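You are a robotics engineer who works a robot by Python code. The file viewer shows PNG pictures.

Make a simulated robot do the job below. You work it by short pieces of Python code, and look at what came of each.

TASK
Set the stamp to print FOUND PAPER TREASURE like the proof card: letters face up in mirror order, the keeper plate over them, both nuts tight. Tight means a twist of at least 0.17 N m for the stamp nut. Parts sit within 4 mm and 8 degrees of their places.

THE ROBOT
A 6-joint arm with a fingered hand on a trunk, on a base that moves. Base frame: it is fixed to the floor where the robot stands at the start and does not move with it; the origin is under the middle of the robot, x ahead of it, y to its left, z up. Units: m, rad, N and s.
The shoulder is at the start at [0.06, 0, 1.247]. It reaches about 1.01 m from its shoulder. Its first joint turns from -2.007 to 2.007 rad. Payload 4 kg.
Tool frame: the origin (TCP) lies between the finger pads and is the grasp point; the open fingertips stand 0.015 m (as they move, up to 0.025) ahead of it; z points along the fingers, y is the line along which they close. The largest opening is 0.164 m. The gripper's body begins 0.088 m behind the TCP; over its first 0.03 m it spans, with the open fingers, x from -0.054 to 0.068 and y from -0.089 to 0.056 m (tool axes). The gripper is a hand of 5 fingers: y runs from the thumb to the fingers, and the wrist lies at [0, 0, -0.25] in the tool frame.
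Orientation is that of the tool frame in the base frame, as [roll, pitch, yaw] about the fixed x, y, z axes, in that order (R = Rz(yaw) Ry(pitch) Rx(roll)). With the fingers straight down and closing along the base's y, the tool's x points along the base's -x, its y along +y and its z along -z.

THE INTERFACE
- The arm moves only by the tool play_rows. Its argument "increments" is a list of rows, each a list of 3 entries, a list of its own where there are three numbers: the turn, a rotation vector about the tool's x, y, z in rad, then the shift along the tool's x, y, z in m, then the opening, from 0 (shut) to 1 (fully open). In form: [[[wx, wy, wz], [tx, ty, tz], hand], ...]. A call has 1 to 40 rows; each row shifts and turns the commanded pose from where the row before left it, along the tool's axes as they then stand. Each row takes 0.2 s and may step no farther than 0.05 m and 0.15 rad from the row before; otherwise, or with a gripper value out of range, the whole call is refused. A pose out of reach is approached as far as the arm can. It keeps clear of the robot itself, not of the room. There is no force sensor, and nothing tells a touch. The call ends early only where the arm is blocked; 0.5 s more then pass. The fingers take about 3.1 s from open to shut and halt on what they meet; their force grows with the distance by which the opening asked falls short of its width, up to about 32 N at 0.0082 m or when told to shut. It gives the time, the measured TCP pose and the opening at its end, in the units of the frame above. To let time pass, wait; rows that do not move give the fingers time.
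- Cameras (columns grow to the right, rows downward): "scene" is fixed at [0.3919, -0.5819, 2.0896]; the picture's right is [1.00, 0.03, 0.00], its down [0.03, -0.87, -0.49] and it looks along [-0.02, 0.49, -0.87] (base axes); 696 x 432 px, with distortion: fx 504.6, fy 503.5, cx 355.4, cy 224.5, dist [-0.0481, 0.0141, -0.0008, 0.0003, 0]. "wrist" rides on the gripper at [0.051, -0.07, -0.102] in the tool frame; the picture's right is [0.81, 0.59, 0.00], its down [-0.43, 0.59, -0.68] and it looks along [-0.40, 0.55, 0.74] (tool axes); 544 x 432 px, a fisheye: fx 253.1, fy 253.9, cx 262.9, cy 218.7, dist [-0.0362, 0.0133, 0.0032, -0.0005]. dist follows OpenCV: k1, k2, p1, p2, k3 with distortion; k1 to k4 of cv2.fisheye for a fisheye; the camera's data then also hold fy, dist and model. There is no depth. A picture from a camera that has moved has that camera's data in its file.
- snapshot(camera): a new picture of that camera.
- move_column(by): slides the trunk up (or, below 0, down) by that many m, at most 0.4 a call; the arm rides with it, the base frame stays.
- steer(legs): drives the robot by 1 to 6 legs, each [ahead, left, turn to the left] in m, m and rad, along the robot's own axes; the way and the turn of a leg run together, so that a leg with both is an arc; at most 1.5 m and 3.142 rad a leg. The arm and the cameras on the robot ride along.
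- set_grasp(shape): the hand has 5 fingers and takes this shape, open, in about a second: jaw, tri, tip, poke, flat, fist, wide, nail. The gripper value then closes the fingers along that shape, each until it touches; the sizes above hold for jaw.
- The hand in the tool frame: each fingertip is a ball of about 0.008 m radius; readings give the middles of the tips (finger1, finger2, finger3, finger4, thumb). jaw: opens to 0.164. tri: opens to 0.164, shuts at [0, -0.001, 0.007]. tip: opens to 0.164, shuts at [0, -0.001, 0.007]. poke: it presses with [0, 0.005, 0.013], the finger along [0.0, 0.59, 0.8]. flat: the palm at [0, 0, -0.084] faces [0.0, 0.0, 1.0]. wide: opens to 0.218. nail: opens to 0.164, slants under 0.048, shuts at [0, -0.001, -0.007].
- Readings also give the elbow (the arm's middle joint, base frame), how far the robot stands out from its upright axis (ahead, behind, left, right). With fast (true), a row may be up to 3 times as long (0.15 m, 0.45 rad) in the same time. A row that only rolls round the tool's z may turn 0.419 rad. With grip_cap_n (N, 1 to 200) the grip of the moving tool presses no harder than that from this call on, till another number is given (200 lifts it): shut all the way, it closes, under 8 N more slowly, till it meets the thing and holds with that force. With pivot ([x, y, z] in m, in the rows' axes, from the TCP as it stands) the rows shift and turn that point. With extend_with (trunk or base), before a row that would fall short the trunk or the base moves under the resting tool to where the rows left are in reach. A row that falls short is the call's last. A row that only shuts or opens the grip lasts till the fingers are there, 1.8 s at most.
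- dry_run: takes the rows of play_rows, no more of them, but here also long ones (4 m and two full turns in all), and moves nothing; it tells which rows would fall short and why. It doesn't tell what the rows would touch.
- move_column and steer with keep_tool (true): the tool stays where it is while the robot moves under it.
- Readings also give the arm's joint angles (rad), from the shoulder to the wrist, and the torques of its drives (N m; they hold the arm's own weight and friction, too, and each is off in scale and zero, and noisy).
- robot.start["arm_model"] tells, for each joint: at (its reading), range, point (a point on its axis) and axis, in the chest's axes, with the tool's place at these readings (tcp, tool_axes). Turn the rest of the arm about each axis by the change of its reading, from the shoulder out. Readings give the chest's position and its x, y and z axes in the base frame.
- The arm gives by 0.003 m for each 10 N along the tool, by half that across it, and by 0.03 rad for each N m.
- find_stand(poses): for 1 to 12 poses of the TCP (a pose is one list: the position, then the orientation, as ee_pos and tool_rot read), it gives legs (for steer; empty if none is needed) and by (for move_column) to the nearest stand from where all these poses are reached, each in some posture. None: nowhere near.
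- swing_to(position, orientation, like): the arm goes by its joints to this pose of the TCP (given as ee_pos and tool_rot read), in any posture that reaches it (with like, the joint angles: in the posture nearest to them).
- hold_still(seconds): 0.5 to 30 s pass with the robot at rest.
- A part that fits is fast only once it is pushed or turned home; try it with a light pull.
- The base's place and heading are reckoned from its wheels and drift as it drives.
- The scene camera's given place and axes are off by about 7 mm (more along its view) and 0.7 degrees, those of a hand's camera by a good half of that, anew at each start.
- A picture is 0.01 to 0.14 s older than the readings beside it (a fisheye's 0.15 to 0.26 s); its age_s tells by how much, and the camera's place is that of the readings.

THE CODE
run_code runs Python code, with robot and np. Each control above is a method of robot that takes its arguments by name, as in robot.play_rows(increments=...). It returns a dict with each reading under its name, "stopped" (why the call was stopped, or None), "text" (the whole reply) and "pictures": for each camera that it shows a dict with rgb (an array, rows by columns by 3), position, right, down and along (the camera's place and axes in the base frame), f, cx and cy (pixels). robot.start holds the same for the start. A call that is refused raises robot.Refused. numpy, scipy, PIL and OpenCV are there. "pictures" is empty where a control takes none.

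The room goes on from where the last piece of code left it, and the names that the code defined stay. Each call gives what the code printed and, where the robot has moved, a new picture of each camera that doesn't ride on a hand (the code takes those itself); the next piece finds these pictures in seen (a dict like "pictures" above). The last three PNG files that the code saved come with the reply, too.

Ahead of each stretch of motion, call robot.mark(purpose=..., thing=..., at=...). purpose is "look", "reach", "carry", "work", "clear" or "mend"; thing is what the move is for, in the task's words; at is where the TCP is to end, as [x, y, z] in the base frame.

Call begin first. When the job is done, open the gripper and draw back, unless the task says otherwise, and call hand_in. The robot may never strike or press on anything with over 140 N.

Request:
begin()

```text
The code runs in /workdir/runs/start0.
t: 0.0
ee_pos: [0.3998, -0.3374, 1.123]
tool_rot: [-3.141, -0.002, -3.141]
opening: 0.1641
shape: jaw
fingertips: [[0.0853, -0.0277, 0.0071], [0.0533, 0.0736, 0.0073], [-0.0528, 0.0726, 0.0072], [-0.0847, -0.0279, 0.007], [0.0, -0.0898, 0.0062]]
joint angles: [0.782, 0.258, 0.0, 1.934, 0.0, 0.948, -2.353]
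joint torques: [1.01, -14.89, 0.04, -9.73, 0.15, 0.0, -0.14]
elbow: [0.1505, -0.0894, 1.5774]
trunk travel left (down, up): [-0.775, 0.215]
robot x, y, heading: [-0.0035, 0.0009, 0.002]
stands out: [0.497, 0.308, 0.308, 0.437]
chest position: [0.001, 0.0, 1.2463]
chest axes: [[1.0, 0.0, -0.0008], [0.0, 1.0, 0.0003], [0.0008, -0.0003, 1.0]]
at 0 s; pictures: scene
```

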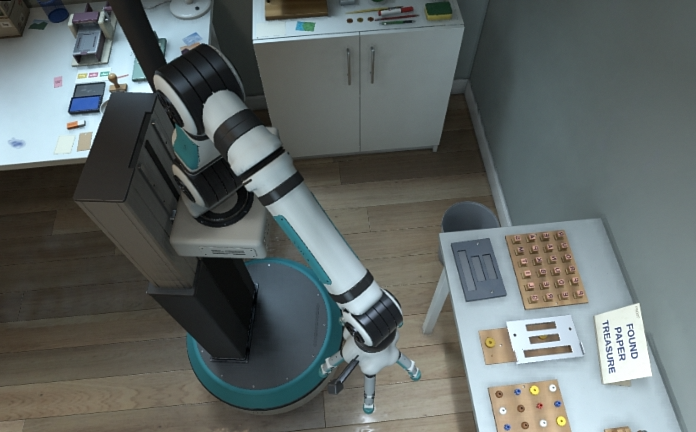

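```python
import numpy as np, cv2
from PIL import Image
print(robot.start.keys())
for k,v in robot.start.items():
    if k not in ('pictures','text'): print(k, v)
p=robot.start['pictures']['scene']
print({k:v for k,v in p.items() if k!='rgb'})
im=Image.fromarray(p['rgb']).crop((420,200,696,432)).resize((276*5,232*5),Image.LANCZOS); im.save('a.png')
w=robot.snapshot(camera='wrist')
print(w.keys())
pw=w['pictures']['wrist']
print({k:v for k,v in pw.items() if k!='rgb'})
Image.fromarray(pw['rgb']).resize((544*2,432*2),Image.LANCZOS).save('b.png')
```

```text
dict_keys(['stopped', 'text', 't', 'ee_pos', 'tool_rot', 'opening', 'shape', 'fingertips', 'joint angles', 'joint torques', 'elbow', 'trunk travel left (down, up)', 'robot x, y, heading', 'stands out', 'chest position', 'chest axes', 'pictures', 'arm_model'])
stopped None
t 0.0
ee_pos [0.3998, -0.3374, 1.123]
tool_rot [-3.141, -0.002, -3.141]
opening 0.1641
shape jaw
fingertips [[0.0853, -0.0277, 0.0071], [0.0533, 0.0736, 0.0073], [-0.0528, 0.0726, 0.0072], [-0.0847, -0.0279, 0.007], [0.0, -0.0898, 0.0062]]
joint angles [0.782, 0.258, 0.0, 1.934, 0.0, 0.948, -2.353]
joint torques [1.01, -14.89, 0.04, -9.73, 0.15, 0.0, -0.14]
elbow [0.1505, -0.0894, 1.5774]
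trunk travel left (down, up) [-0.775, 0.215]
robot x, y, heading [-0.0035, 0.0009, 0.002]
stands out [0.497, 0.308, 0.308, 0.437]
chest position [0.001, 0.0, 1.2463]
chest axes [[1.0, 0.0, -0.0008], [0.0, 1.0, 0.0003], [0.0008, -0.0003, 1.0]]
arm_model {'at': [0.78208, 0.25918, 0.0, 1.93435, -0.00017, 0.94824, -2.35288], 'range': [[-1.95477, 1.95477], [-0.31416, 2.70526], [0.0, 0.0], [0.03491, 2.56563], [-2.86234, 2.86234], [-1.41372, 1.41372], [-3.00197, 3.00197]], 'point': [[0.0591, 0.0003, -0.0996], [0.059, 0.0003, 0.0004], [0.0782, -0.0187, 0.1027], [0.1496, -0.0898, 0.3315], [0.2403, -0.1799, 0.2878], [0.3988, -0.3373, 0.1277], [0.3989, -0.3373, 0.0577]], 'axis': [[0.0008, -0.0003, -1.0], [0.7048, 0.7094, 0.0004], [0.0, 0.0, 0.0], [0.7048, 0.7094, 0.0004], [0.5768, -0.5727, -0.5825], [0.7047, 0.7095, 0.0003], [0.0007, -0.0003, -1.0]], 'slides': [False, False, False, False, False, False, False], 'tcp': [0.399, -0.3374, -0.1223], 'tool_axes': [[-1.0, 0.0, -0.0007], [0.0, 1.0, -0.0003], [0.0007, -0.0003, -1.0]]}
{'position': array([ 0.3919, -0.5819,  2.0896]), 'right': array([0.9995, 0.031 , 0.    ]), 'down': array([ 0.027 , -0.8717, -0.4893]), 'along': array([-0.0152,  0.4891, -0.8721]), 'f': 504.6, 'cx': 355.4, 'cy': 224.5, 'fy': 503.5, 'dist': array([-0.0481,  0.0141, -0.0008,  0.0003,  0.    ]), 'model': 'radial', 'age_s': 0.042}
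dict_keys(['stopped', 'text', 'taken', 'pictures'])
{'position': array([ 0.3489, -0.407 ,  1.2251]), 'right': array([-8.089e-01,  5.880e-01,  1.000e-04]), 'down': array([0.4326, 0.5951, 0.6774]), 'along': array([ 0.3981,  0.5479, -0.7357]), 'f': 253.1, 'cx': 262.9, 'cy': 218.7, 'fy': 253.9, 'dist': array([-0.0362,  0.0133,  0.0032, -0.0005]), 'model': 'fisheye', 'age_s': 0.219}
at 0 s; pictures: a.png, b.png
```

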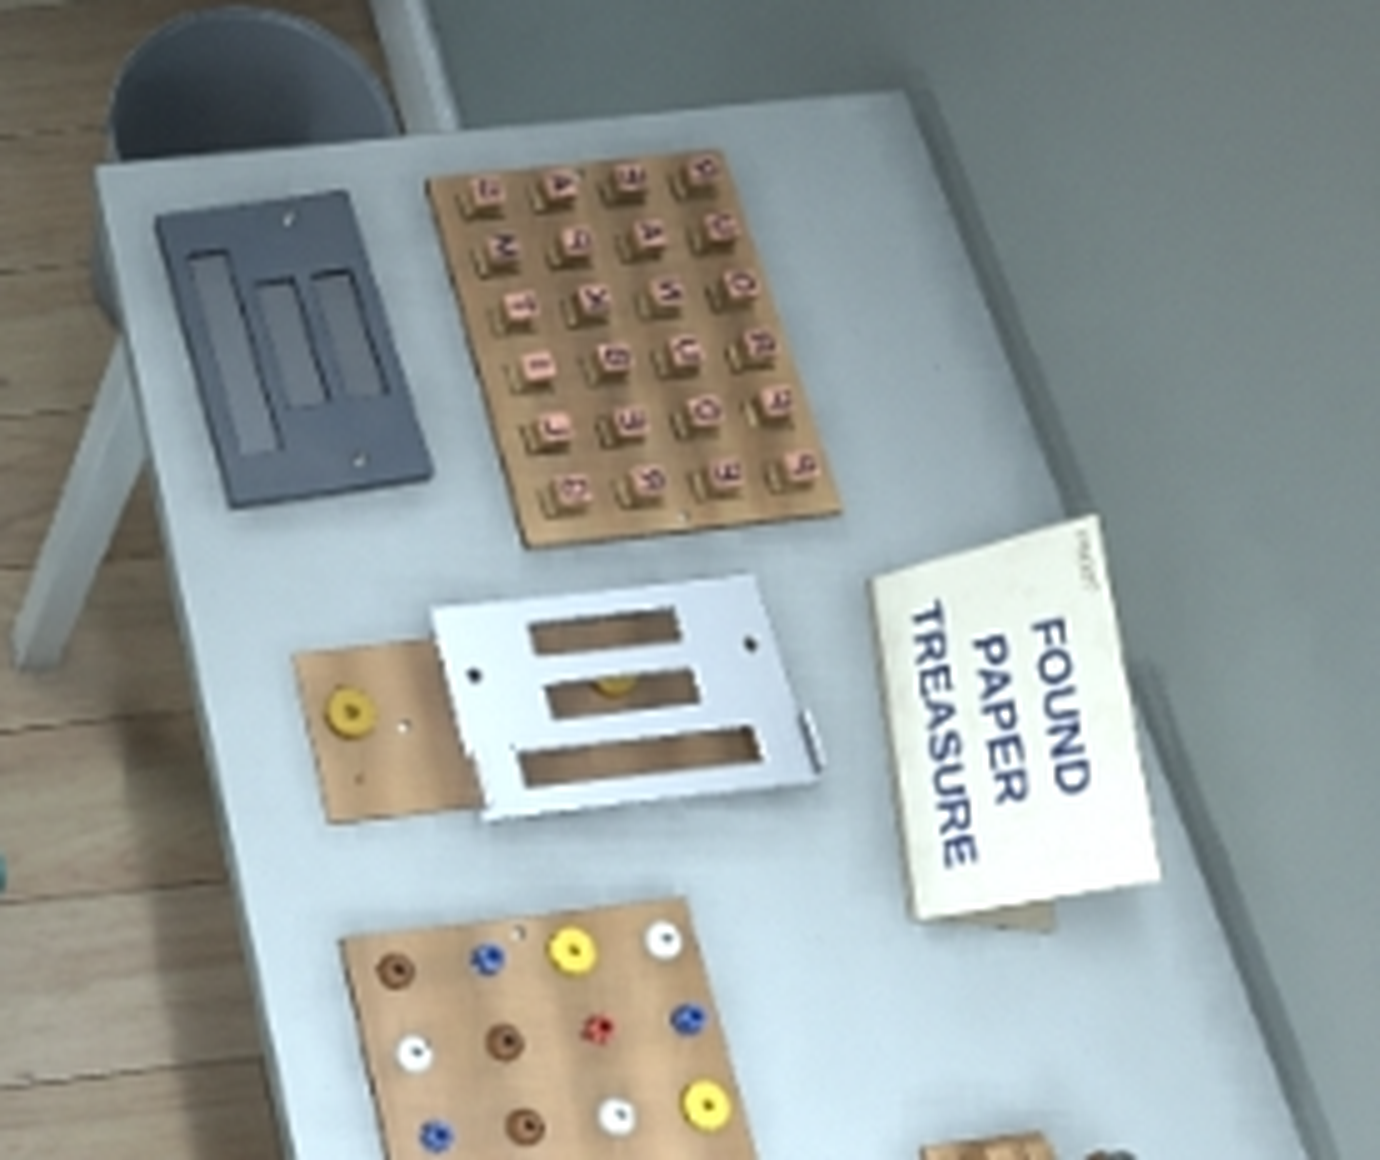

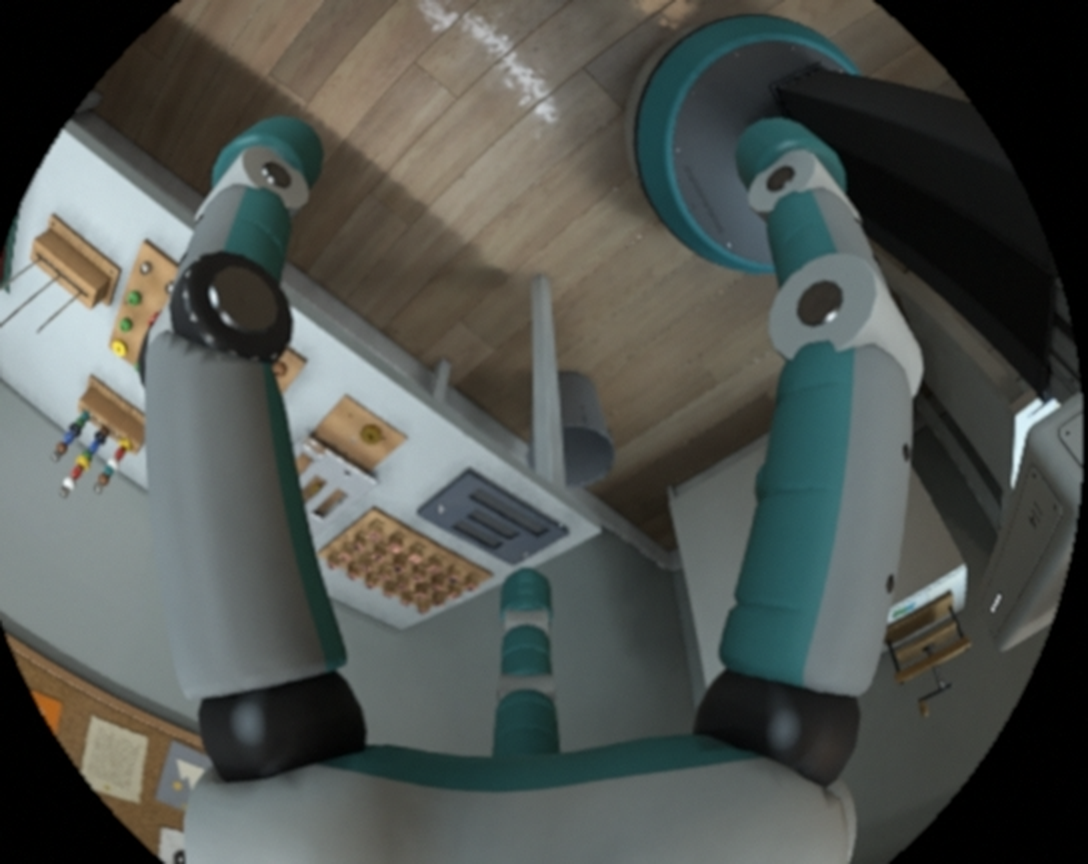

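```python
src='''
import numpy as np, cv2
from PIL import Image, ImageDraw
from scipy.spatial.transform import Rotation as Rot
def camR(p): 
    R=np.array([p['right'],p['down'],p['along']],float).T
    u,s,vt=np.linalg.svd(R); return u@vt
def Kmat(p): return np.array([[p['f'],0,p['cx']],[0,p['fy'],p['cy']],[0,0,1.]])
def rays(p,uv):
    uv=np.array(uv,float).reshape(-1,1,2)
    if p['model']=='fisheye': n=cv2.fisheye.undistortPoints(uv,Kmat(p),np.array(p['dist'],float))
    else: n=cv2.undistortPoints(uv,Kmat(p),np.array(p['dist'],float))
    n=n.reshape(-1,2); d=np.c_[n,np.ones(len(n))]@camR(p).T
    return d/np.linalg.norm(d,axis=1,keepdims=True)
def onz(p,uv,z):
    d=rays(p,uv); o=np.array(p['position']); t=(z-o[2])/d[:,2]; return o+d*t[:,None]
def proj(p,X):
    X=np.array(X,float).reshape(-1,3); c=(X-np.array(p['position']))@camR(p)
    k=p['dist']
    if p['model']=='fisheye':
        r=np.hypot(c[:,0],c[:,1])+1e-12; th=np.arctan2(r,c[:,2]); t2=th*th
        td=th*(1+k[0]*t2+k[1]*t2**2+k[2]*t2**3+k[3]*t2**4)
        x=td*c[:,0]/r; y=td*c[:,1]/r
    else:
        a=c[:,0]/c[:,2]; b=c[:,1]/c[:,2]; r2=a*a+b*b; f=1+k[0]*r2+k[1]*r2**2+k[4]*r2**3
        x=a*f+2*k[2]*a*b+k[3]*(r2+2*a*a); y=b*f+k[2]*(r2+2*b*b)+2*k[3]*a*b
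    return np.c_[p['f']*x+p['cx'],p['fy']*y+p['cy']]
def tri(obs):
    A=np.zeros((3,3)); b=np.zeros(3)
    L=[]
    for p,uv in obs:
        d=rays(p,uv)[0]; o=np.array(p['position']); M=np.eye(3)-np.outer(d,d); A+=M; b+=M@o; L.append((M,o))
    X=np.linalg.solve(A,b); return X,[float(np.linalg.norm(M@(X-o))) for M,o in L]
def crop(p,box,s,name=None,grid=0):
    im=Image.fromarray(p['rgb'] if isinstance(p,dict) else p).crop(box).resize((int((box[2]-box[0])*s),int((box[3]-box[1])*s)),Image.BICUBIC)
    if grid:
        d=ImageDraw.Draw(im)
        for u in range((box[0]//grid+1)*grid,box[2],grid):
            x=(u-box[0]+.5)*s; d.line([(x,0),(x,8)],fill=(255,255,0)); d.text((x+2,8),str(u),fill=(255,255,0))
        for v in range((box[1]//grid+1)*grid,box[3],grid):
            y=(v-box[1]+.5)*s; d.line([(0,y),(8,y)],fill=(255,255,0)); d.text((10,y-5),str(v),fill=(255,255,0))
    if name: im.save(name)
    return im
def ortho(p,z,x0,x1,y0,y1,res=0.00025,name=None,grid=0.01):
    # picture up = +x, picture right = -y
    xs=np.arange(x1,x0,-res); ys=np.arange(y1,y0,-res)
    X,Y=np.meshgrid(xs,ys,indexing='ij')
    uv=proj(p,np.c_[X.ravel(),Y.ravel(),np.full(X.size,z)]).astype(np.float32)
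    a=cv2.remap(p['rgb'],uv[:,0].reshape(X.shape),uv[:,1].reshape(X.shape),cv2.INTER_CUBIC)
    im=Image.fromarray(a)
    if grid:
        d=ImageDraw.Draw(im)
        for x in np.arange(np.ceil(x0/grid)*grid,x1,grid):
            v=(x1-x)/res; d.line([(0,v),(8,v)],fill=(255,255,0)); d.text((10,v-5),'%.3f'%x,fill=(255,255,0))
        for y in np.arange(np.ceil(y0/grid)*grid,y1,grid):
            u=(y1-y)/res; d.line([(u,0),(u,8)],fill=(255,255,0)); d.text((u-15,10),'%.3f'%y,fill=(255,255,0))
    if name: im.save(name)
    return im
'''
open('h.py','w').write(src); exec(src)
S0=robot.start['pictures']['scene']; W0=pw
crop(W0,(130,180,320,330),7,'a.png',10)
crop(S0,(430,210,610,380),7,'b.png',10)
```

```text
at 0 s; pictures: a.png, b.png
```

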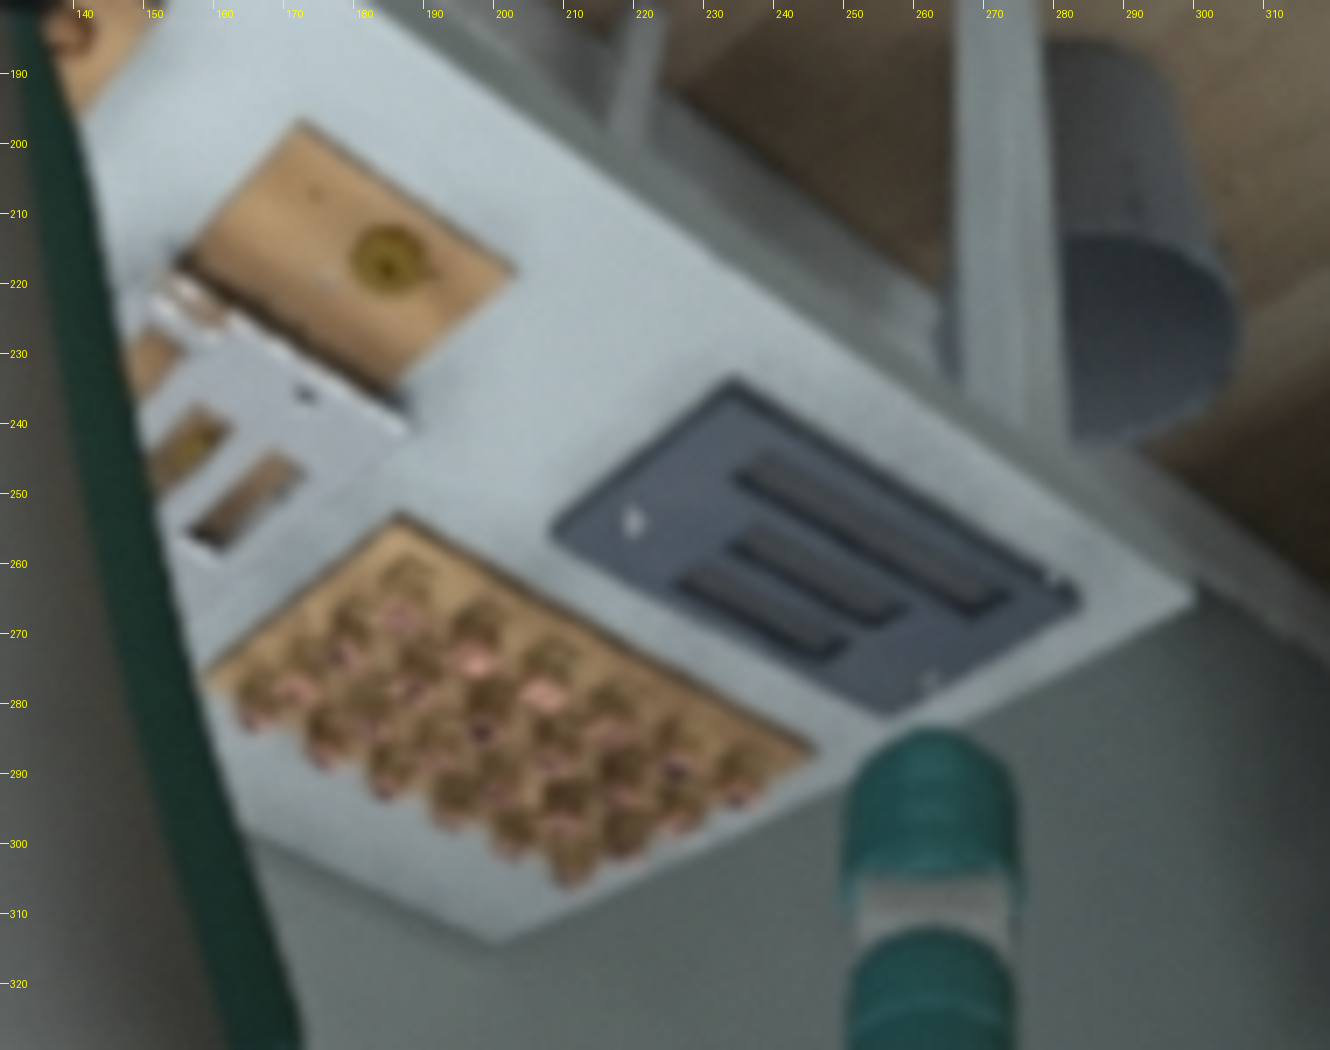

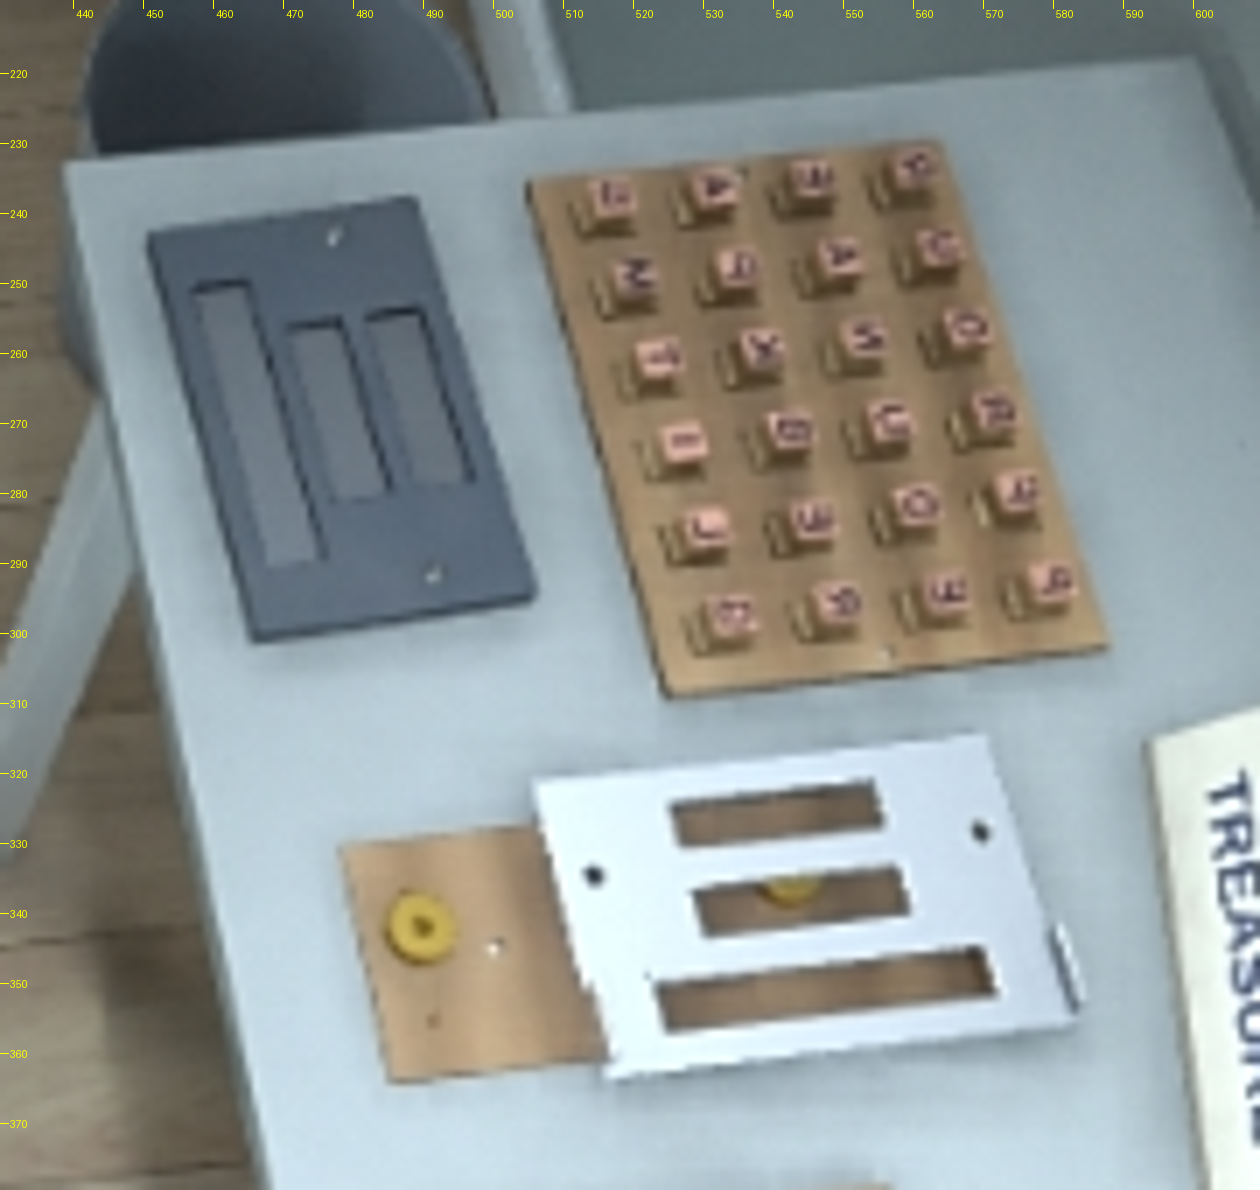

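```python
def sp(x,y): return (430+x/7-.5,210+y/7-.5)
def wp(x,y): return (130+x/7-.5,180+y/7-.5)
pairs={'tabcorner':(sp(63,162),wp(1196,600)),'tabfar':(sp(1198,58),wp(497,943)),
'tray1':(sp(530,180),wp(818,752)),'tray2':(sp(668,690),wp(398,517)),'tray3':(sp(1110,645),wp(204,683)),
'st1':(sp(151,234),wp(1080,604)),'st2':(sp(414,197),wp(885,720)),'st3':(sp(537,594),wp(550,535)),'st4':(sp(255,634),wp(733,388)),
'nut':(sp(422,926),wp(388,265)),'b1':(sp(341,845),wp(517,272)),'b2':(sp(392,1082),wp(300,122)),
'hole':(sp(594,875),wp(305,396)),'plc':(sp(534,780),wp(410,432)),'stud':(sp(435,572),wp(633,525))}
for k,(a,b) in pairs.items():
    X,e=tri([(S0,a),(W0,b)]); print(k,X.round(4),np.round(e,4))
```

```text
tabcorner [0.6113 0.1334 0.7828] [0.0042 0.0042]
tabfar [1.1082 0.1988 0.7832] [0.0023 0.0023]
tray1 [0.8084 0.1289 0.7862] [0.003 0.003]
tray2 [ 0.8393 -0.0993  0.7863] [0.0008 0.0008]
tray3 [ 1.0139 -0.0771  0.7926] [0.0009 0.0009]
st1 [0.6452 0.0959 0.7915] [0.0038 0.0038]
st2 [0.7562 0.1131 0.7964] [0.0022 0.0022]
st3 [ 0.7906 -0.0603  0.7901] [0.0011 0.0011]
st4 [ 0.679  -0.078   0.7849] [0.0012 0.0012]
nut [ 0.7327 -0.1969  0.7911] [0.0006 0.0006]
b1 [ 0.7076 -0.1614  0.7787] [0.0003 0.0003]
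b2 [ 0.7186 -0.254   0.7813] [0.0011 0.0011]
hole [ 0.7954 -0.1799  0.8055] [0.0003 0.0003]
plc [ 0.7772 -0.1429  0.8045] [0.0003 0.0003]
stud [ 0.7475 -0.0562  0.8017] [0.0018 0.0018]
at 0 s; pictures: none, as the robot has not moved
```

```python
# average several scene pictures
ims=[robot.snapshot(camera='scene')['pictures']['scene']['rgb'].astype(float) for i in range(8)]
print(np.std(ims,axis=0).mean())
S0=dict(S0); S0['rgb']=np.mean(ims,axis=0).clip(0,255).astype(np.uint8)
ortho(S0,0.79,0.58,1.15,-0.45,0.22,0.0005,'a.png',0.05)
ortho(S0,0.805,0.79,1.03,-0.11,0.17,0.00025,'b.png',0.02)
```

```text
0.7155550858828864
at 0 s; pictures: a.png, b.png
```

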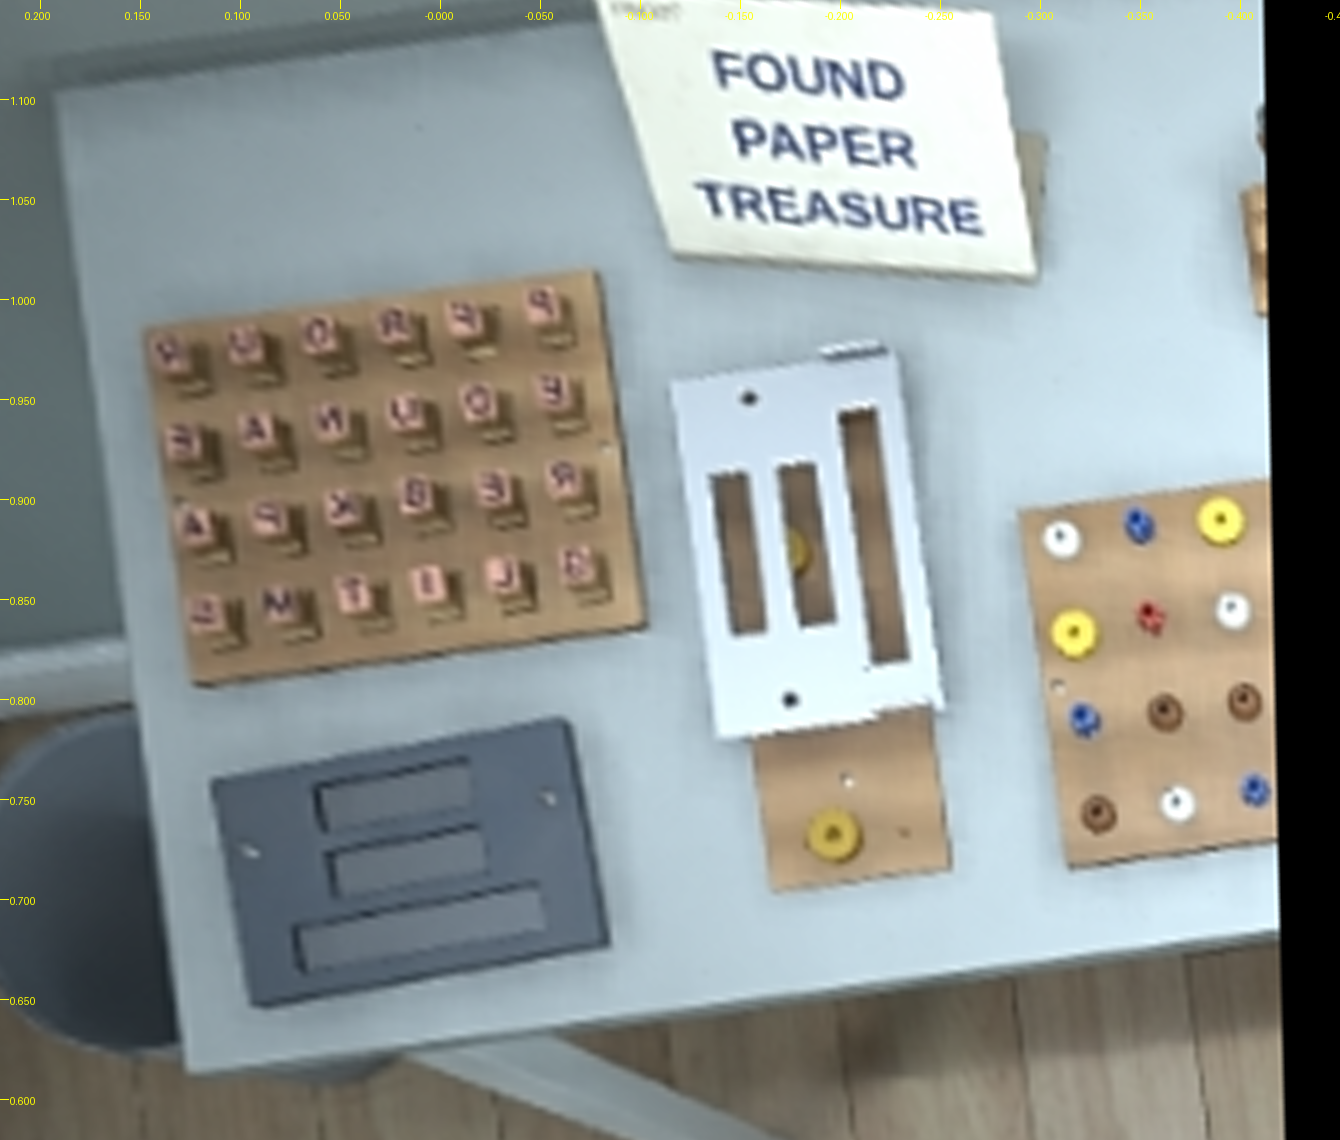

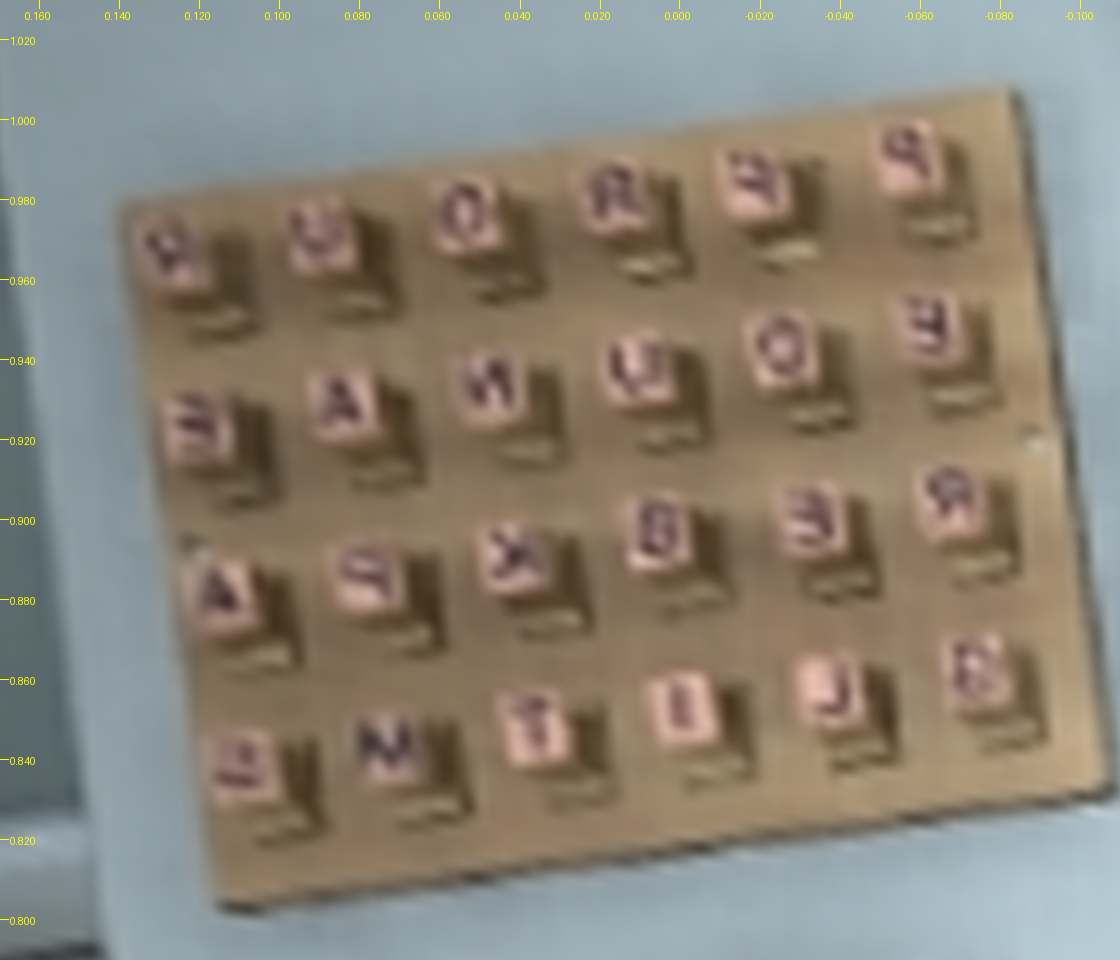

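```python
print('leg foot',onz(S0,[(427,332)],0), onz(W0,[(270,139)],0))
print('leg top', tri([(S0,(446,272)),(W0,(274,238))]))
print('other', onz(W0,[(221,181)],0))
print('bin', onz(W0,[(286,187)],0))
def rpy(R): return Rot.from_matrix(R).as_euler('xyz')
def Rdown(psi):
    # tool y along heading psi, z down
    y=np.array([np.cos(psi),np.sin(psi),0]); z=np.array([0,0,-1.]); return np.c_[np.cross(y,z),y,z]
o=list(rpy(Rdown(np.radians(8))))
poses=[[0.968,0.126,0.81]+o,[0.99,-0.057,0.81]+o,[0.968,0.126,0.9]+o,[0.68,0.0,0.81]+o,[0.975,-0.21,0.81]+o,[0.975,-0.21,0.9]+o,[0.733,-0.197,0.79]+o]
r=robot.find_stand(poses=poses); print(r['text'])
crop(S0,(150,150,500,432),3,'a.png',20)
```

```text
leg foot [[0.67614076 0.07410506 0.        ]] [[0.64810611 0.06832793 0.        ]]
leg top (array([0.63364786, 0.02835676, 0.7391414 ]), [0.005695701519562699, 0.005695701519562785])
other [[1.03461705 0.11739422 0.        ]]
bin [[0.75056965 0.37954738 0.        ]]
legs: [[0.375, -0.15, 0.0]]
by: -0.1
at 0 s; pictures: scene, a.png
```

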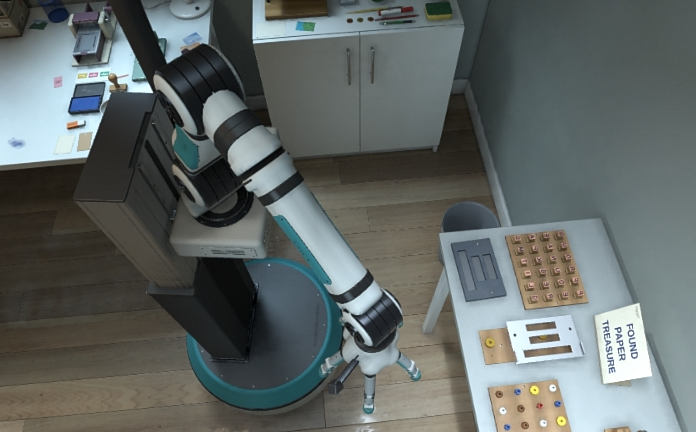

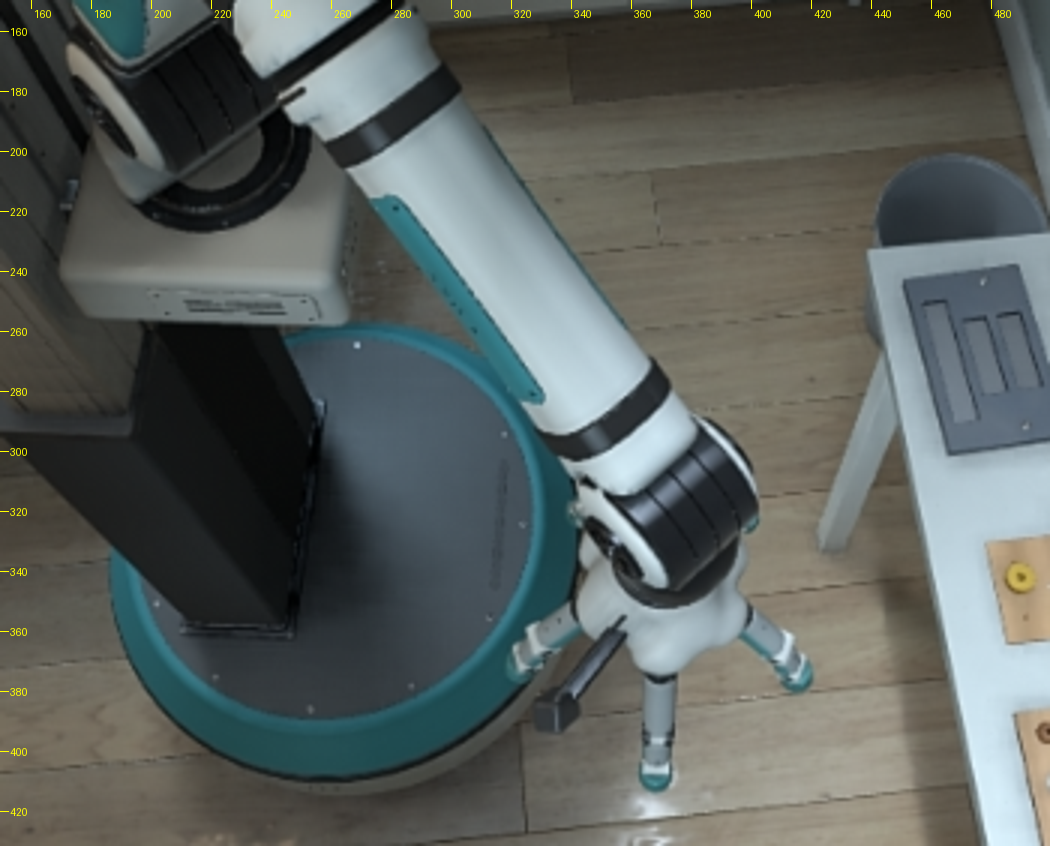

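```python
robot.mark(purpose='reach',thing='letters in the tray',at=[0.68,-0.42,1.123])
r=robot.steer(legs=[[0.28,-0.08,0.0]]); print(r['text'])
r=robot.set_grasp(shape='tip'); print(r['text'])
W1=robot.snapshot(camera='wrist')['pictures']['wrist']
crop(W1,(0,0,544,432),2,'a.png',50)
```

```text
t: 2.6
ee_pos: [0.6715, -0.4182, 1.1233]
tool_rot: [-3.141, -0.002, 3.14]
opening: 0.1641
shape: jaw
fingertips: [[0.0853, -0.0277, 0.0071], [0.0533, 0.0736, 0.0073], [-0.0528, 0.0726, 0.0072], [-0.0847, -0.0279, 0.007], [0.0, -0.0898, 0.0062]]
joint angles: [0.782, 0.26, 0.0, 1.934, 0.0, 0.949, -2.353]
joint torques: [1.76, -14.38, 0.19, -9.47, 0.06, 0.0, -0.22]
elbow: [0.4235, -0.1687, 1.5777]
trunk travel left (down, up): [-0.775, 0.215]
robot x, y, heading: [0.2683, -0.0776, -0.0]
stands out: [0.498, 0.344, 0.308, 0.437]
chest position: [0.2724, -0.0802, 1.2474]
chest axes: [[1.0, -0.0021, -0.001], [0.0021, 1.0, 0.0003], [0.001, -0.0003, 1.0]]
t: 3.5
ee_pos: [0.6711, -0.4183, 1.1234]
tool_rot: [-3.141, -0.002, 3.14]
opening: 0.1641
shape: tip
fingertips: [[0.1083, -0.0349, -0.0073], [0.0533, 0.0736, 0.0073], [-0.0528, 0.0726, 0.0072], [-0.1074, -0.0345, -0.0073], [0.0, -0.0898, 0.0062]]
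joint angles: [0.782, 0.26, 0.0, 1.934, 0.0, 0.949, -2.353]
joint torques: [0.86, -14.98, -0.06, -9.36, 0.09, 0.02, -0.15]
elbow: [0.4235, -0.1687, 1.5777]
trunk travel left (down, up): [-0.775, 0.215]
robot x, y, heading: [0.2684, -0.0776, -0.0]
stands out: [0.522, 0.344, 0.308, 0.437]
chest position: [0.2722, -0.0802, 1.2474]
chest axes: [[1.0, -0.0021, -0.0008], [0.0021, 1.0, 0.0003], [0.0008, -0.0003, 1.0]]
at 4 s; pictures: scene, a.png
```

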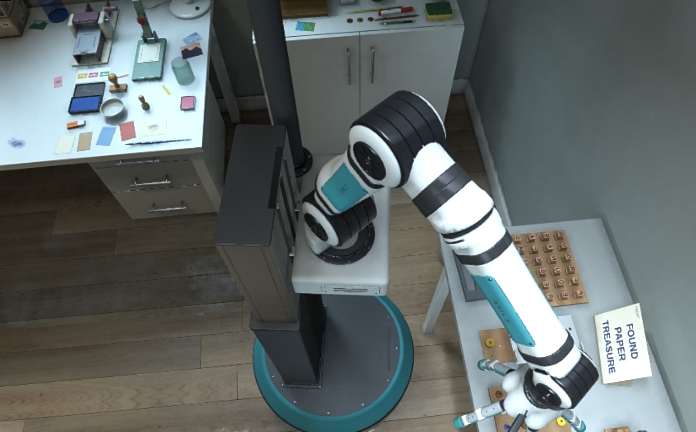

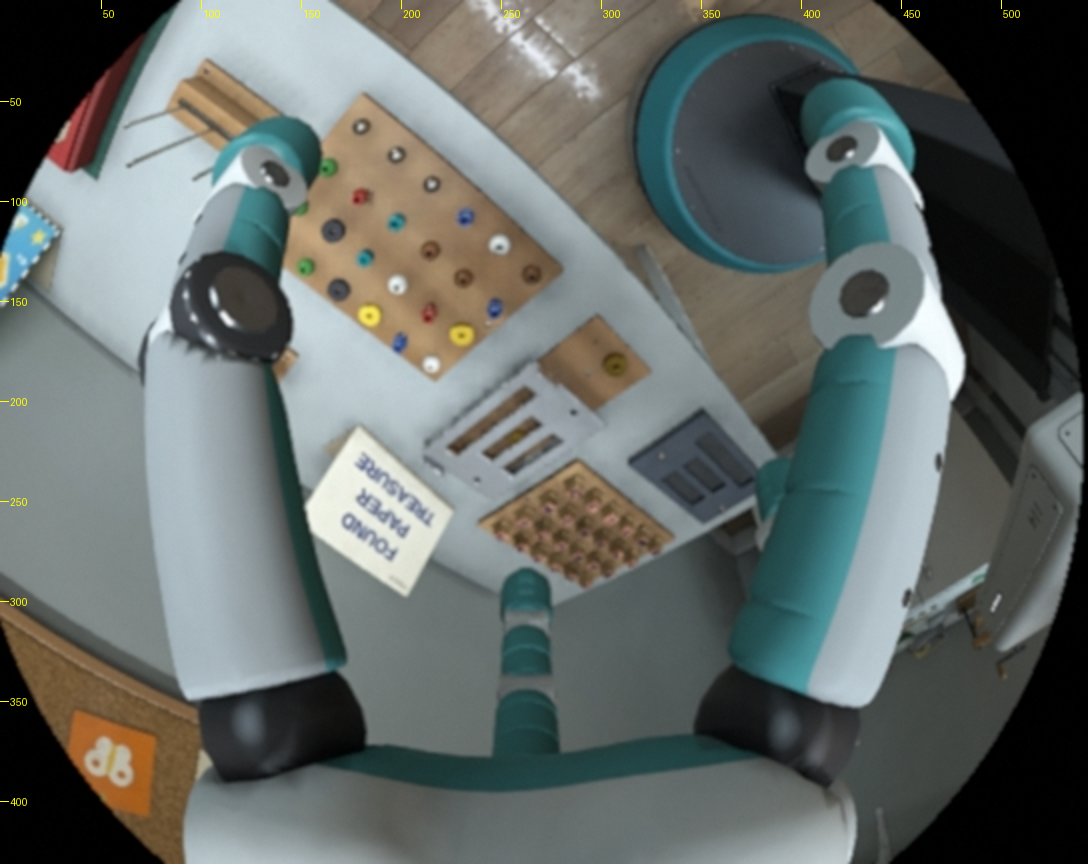

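```python
src2='''
import pickle
def rpy(R): return Rot.from_matrix(R).as_euler('xyz')
def Rdown(psi):
    y=np.array([np.cos(psi),np.sin(psi),0]); z=np.array([0,0,-1.]); return np.c_[np.cross(y,z),y,z]
def poseof(r): return np.array(r['ee_pos'],float), Rot.from_euler('xyz',r['tool_rot']).as_matrix()
def rows_for(start,pts):
    p,R=start; rows=[]
    for (q,Q,g) in pts:
        t=R.T@(np.array(q)-p); w=Rot.from_matrix(R.T@Q).as_rotvec()
        rows.append([[float(a) for a in w],[float(a) for a in t],float(np.clip(g,0,1))]); p=np.array(q,float); R=Q
    return rows
def seg(a,b,step=0.04,astep=0.13,n=None,ease=True):
    (p,R,g),(q,Q,h)=a,b; p=np.array(p,float); q=np.array(q,float)
    w=Rot.from_matrix(R.T@Q).as_rotvec(); L=np.linalg.norm(q-p); A=np.linalg.norm(w)
    def prof(n):
        if not ease or n<3: return np.arange(1,n+1)/n
        v=np.ones(n); v[0]=v[-1]=0.5; return np.cumsum(v)/v.sum()
    if n is None:
        n=1
        while True:
            m=np.diff(np.r_[0,prof(n)]).max()
            if m*L<=step+1e-9 and m*A<=astep+1e-9: break
            n+=1
    return [(p+(q-p)*s,R@Rot.from_rotvec(w*s).as_matrix(),g+(h-g)*s) for s in prof(n)]
def play(pts,show=True,**kw):
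    global CMD,LAST
    for i in range(0,len(pts),40):
        ch=pts[i:i+40]
        r=robot.play_rows(increments=rows_for(CMD[:2],ch),**kw); LAST=r
        CMD=(np.array(ch[-1][0],float),ch[-1][1],ch[-1][2])
        if r['stopped']: print('STOPPED',r['stopped']); print(r['text']); break
    p,R=poseof(r)
    if show: print('t',r['t'],'pos',p,'err mm',((p-CMD[0])*1e3).round(1),'rot err',Rot.from_matrix(R@CMD[1].T).as_rotvec().round(4),'open',r['opening'])
    return r
def snap(name=None,n=1):
    ps=[robot.snapshot(camera='wrist')['pictures']['wrist'] for i in range(n)]
    p=dict(ps[-1]); p['rgb']=np.mean([q['rgb'].astype(float) for q in ps],axis=0).round().astype(np.uint8)
    p['tcp']=poseof(LAST); p['tips']=np.array(LAST['fingertips']); p['cmd']=CMD; p['q']=LAST['joint angles']; p['opening']=LAST['opening']
    if name: SN[name]=p; pickle.dump(p,open('sn_%s.pkl'%name,'wb'))
    return p
'''
open('h2.py','w').write(src2); exec(src2)
SN={}
LAST=r; CMD=poseof(r)+(1.0,)
snap('w1',3)
PSI=np.radians(8)
tgt=(np.array([0.745,-0.16,0.95]),Rdown(PSI),0.75)
robot.mark(purpose='reach',thing='letters in the tray',at=list(tgt[0]))
r=play(seg(CMD,tgt)); print(r['text'])
p=snap('w2',4); crop(p,(0,0,544,432),2.5,'a.png',50)
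```

```text
t 7.0 pos [ 0.7444 -0.1595  0.951 ] err mm [-0.6  0.5  1. ] rot err [ 0.0037  0.0021 -0.0004] open 0.1208
t: 7.0
ee_pos: [0.7444, -0.1595, 0.951]
tool_rot: [-3.14, -0.004, 1.71]
opening: 0.1208
shape: tip
fingertips: [[0.1109, -0.0356, -0.0092], [0.0408, 0.0561, 0.006], [-0.0413, 0.0558, 0.0063], [-0.1111, -0.0359, -0.0092], [0.0001, -0.0698, 0.006]]
joint angles: [0.194, 0.482, 0.0, 2.178, 0.009, 0.483, -0.344]
joint torques: [1.03, -15.7, 0.12, -6.0, 0.23, 0.03, -0.18]
elbow: [0.5247, -0.12, 1.5408]
joints allow a turn about the tool's z of: [3.316, -2.618]
trunk travel left (down, up): [-0.775, 0.215]
robot x, y, heading: [0.2684, -0.0776, -0.0]
stands out: [0.557, 0.344, 0.308, 0.308]
chest position: [0.2742, -0.0783, 1.2479]
chest axes: [[1.0, -0.0021, -0.0013], [0.0021, 1.0, -0.0005], [0.0013, 0.0005, 1.0]]
at 7 s; pictures: scene, a.png
```

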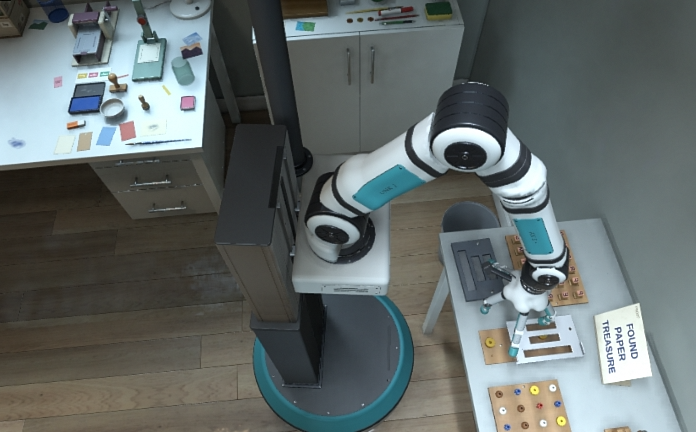

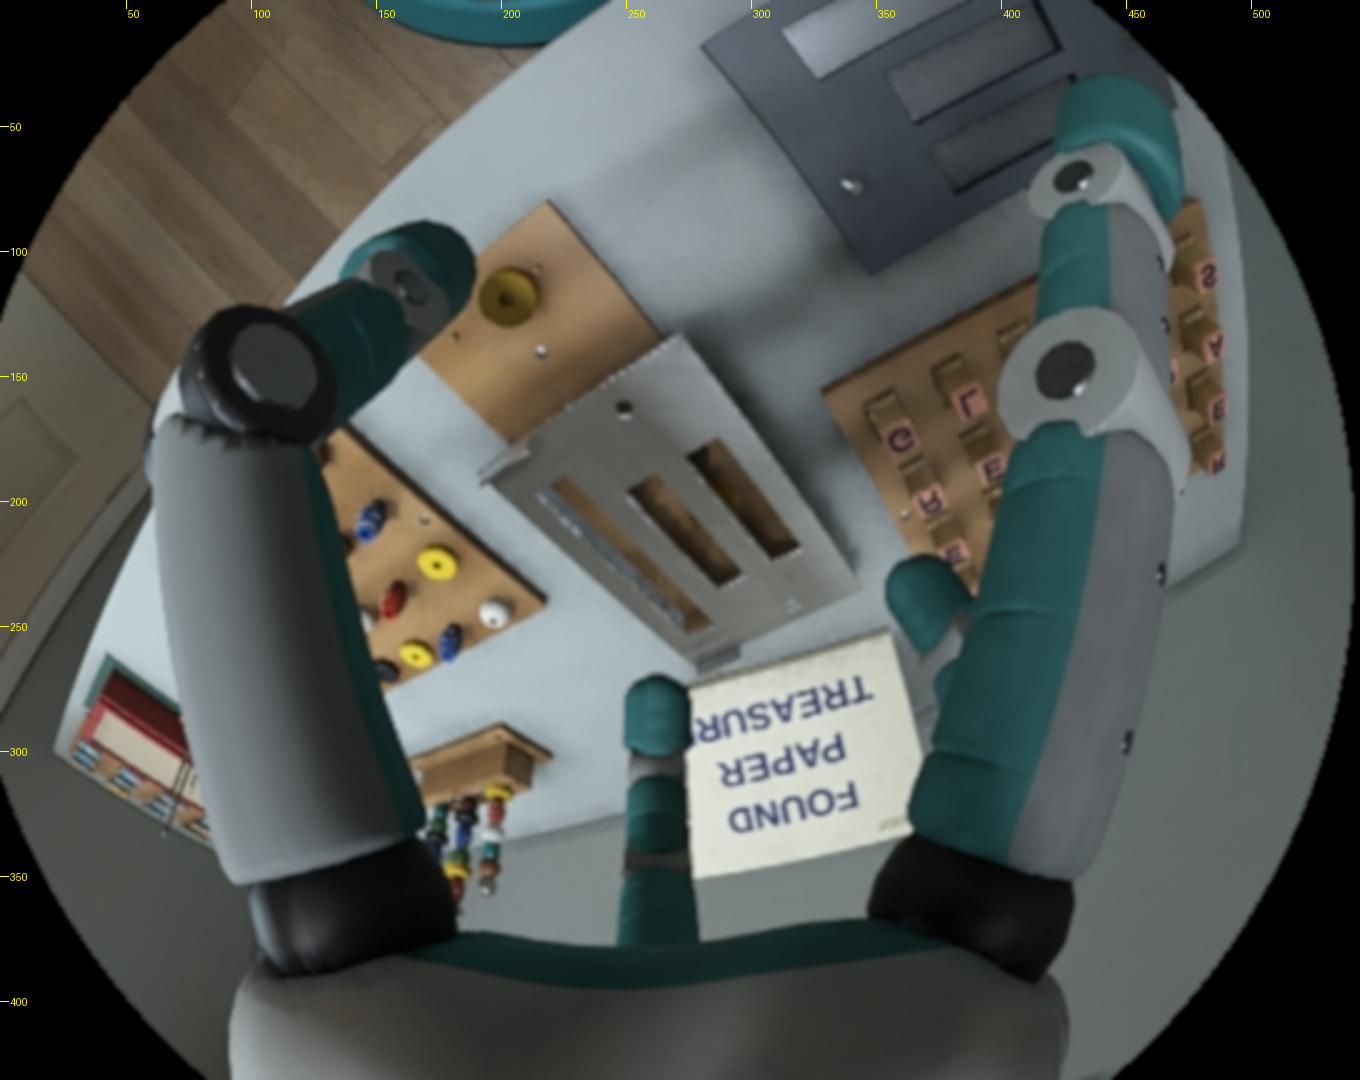

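```python
p=SN['w2']
crop(p,(170,70,360,280),6,'a.png',10)
crop(p,(270,0,430,220),6,'b.png',10)
ortho(p,0.803,0.68,1.0,-0.29,-0.08,0.00025,'c.png',0.02)
```

```text
at 7 s; pictures: a.png, b.png, c.png
```

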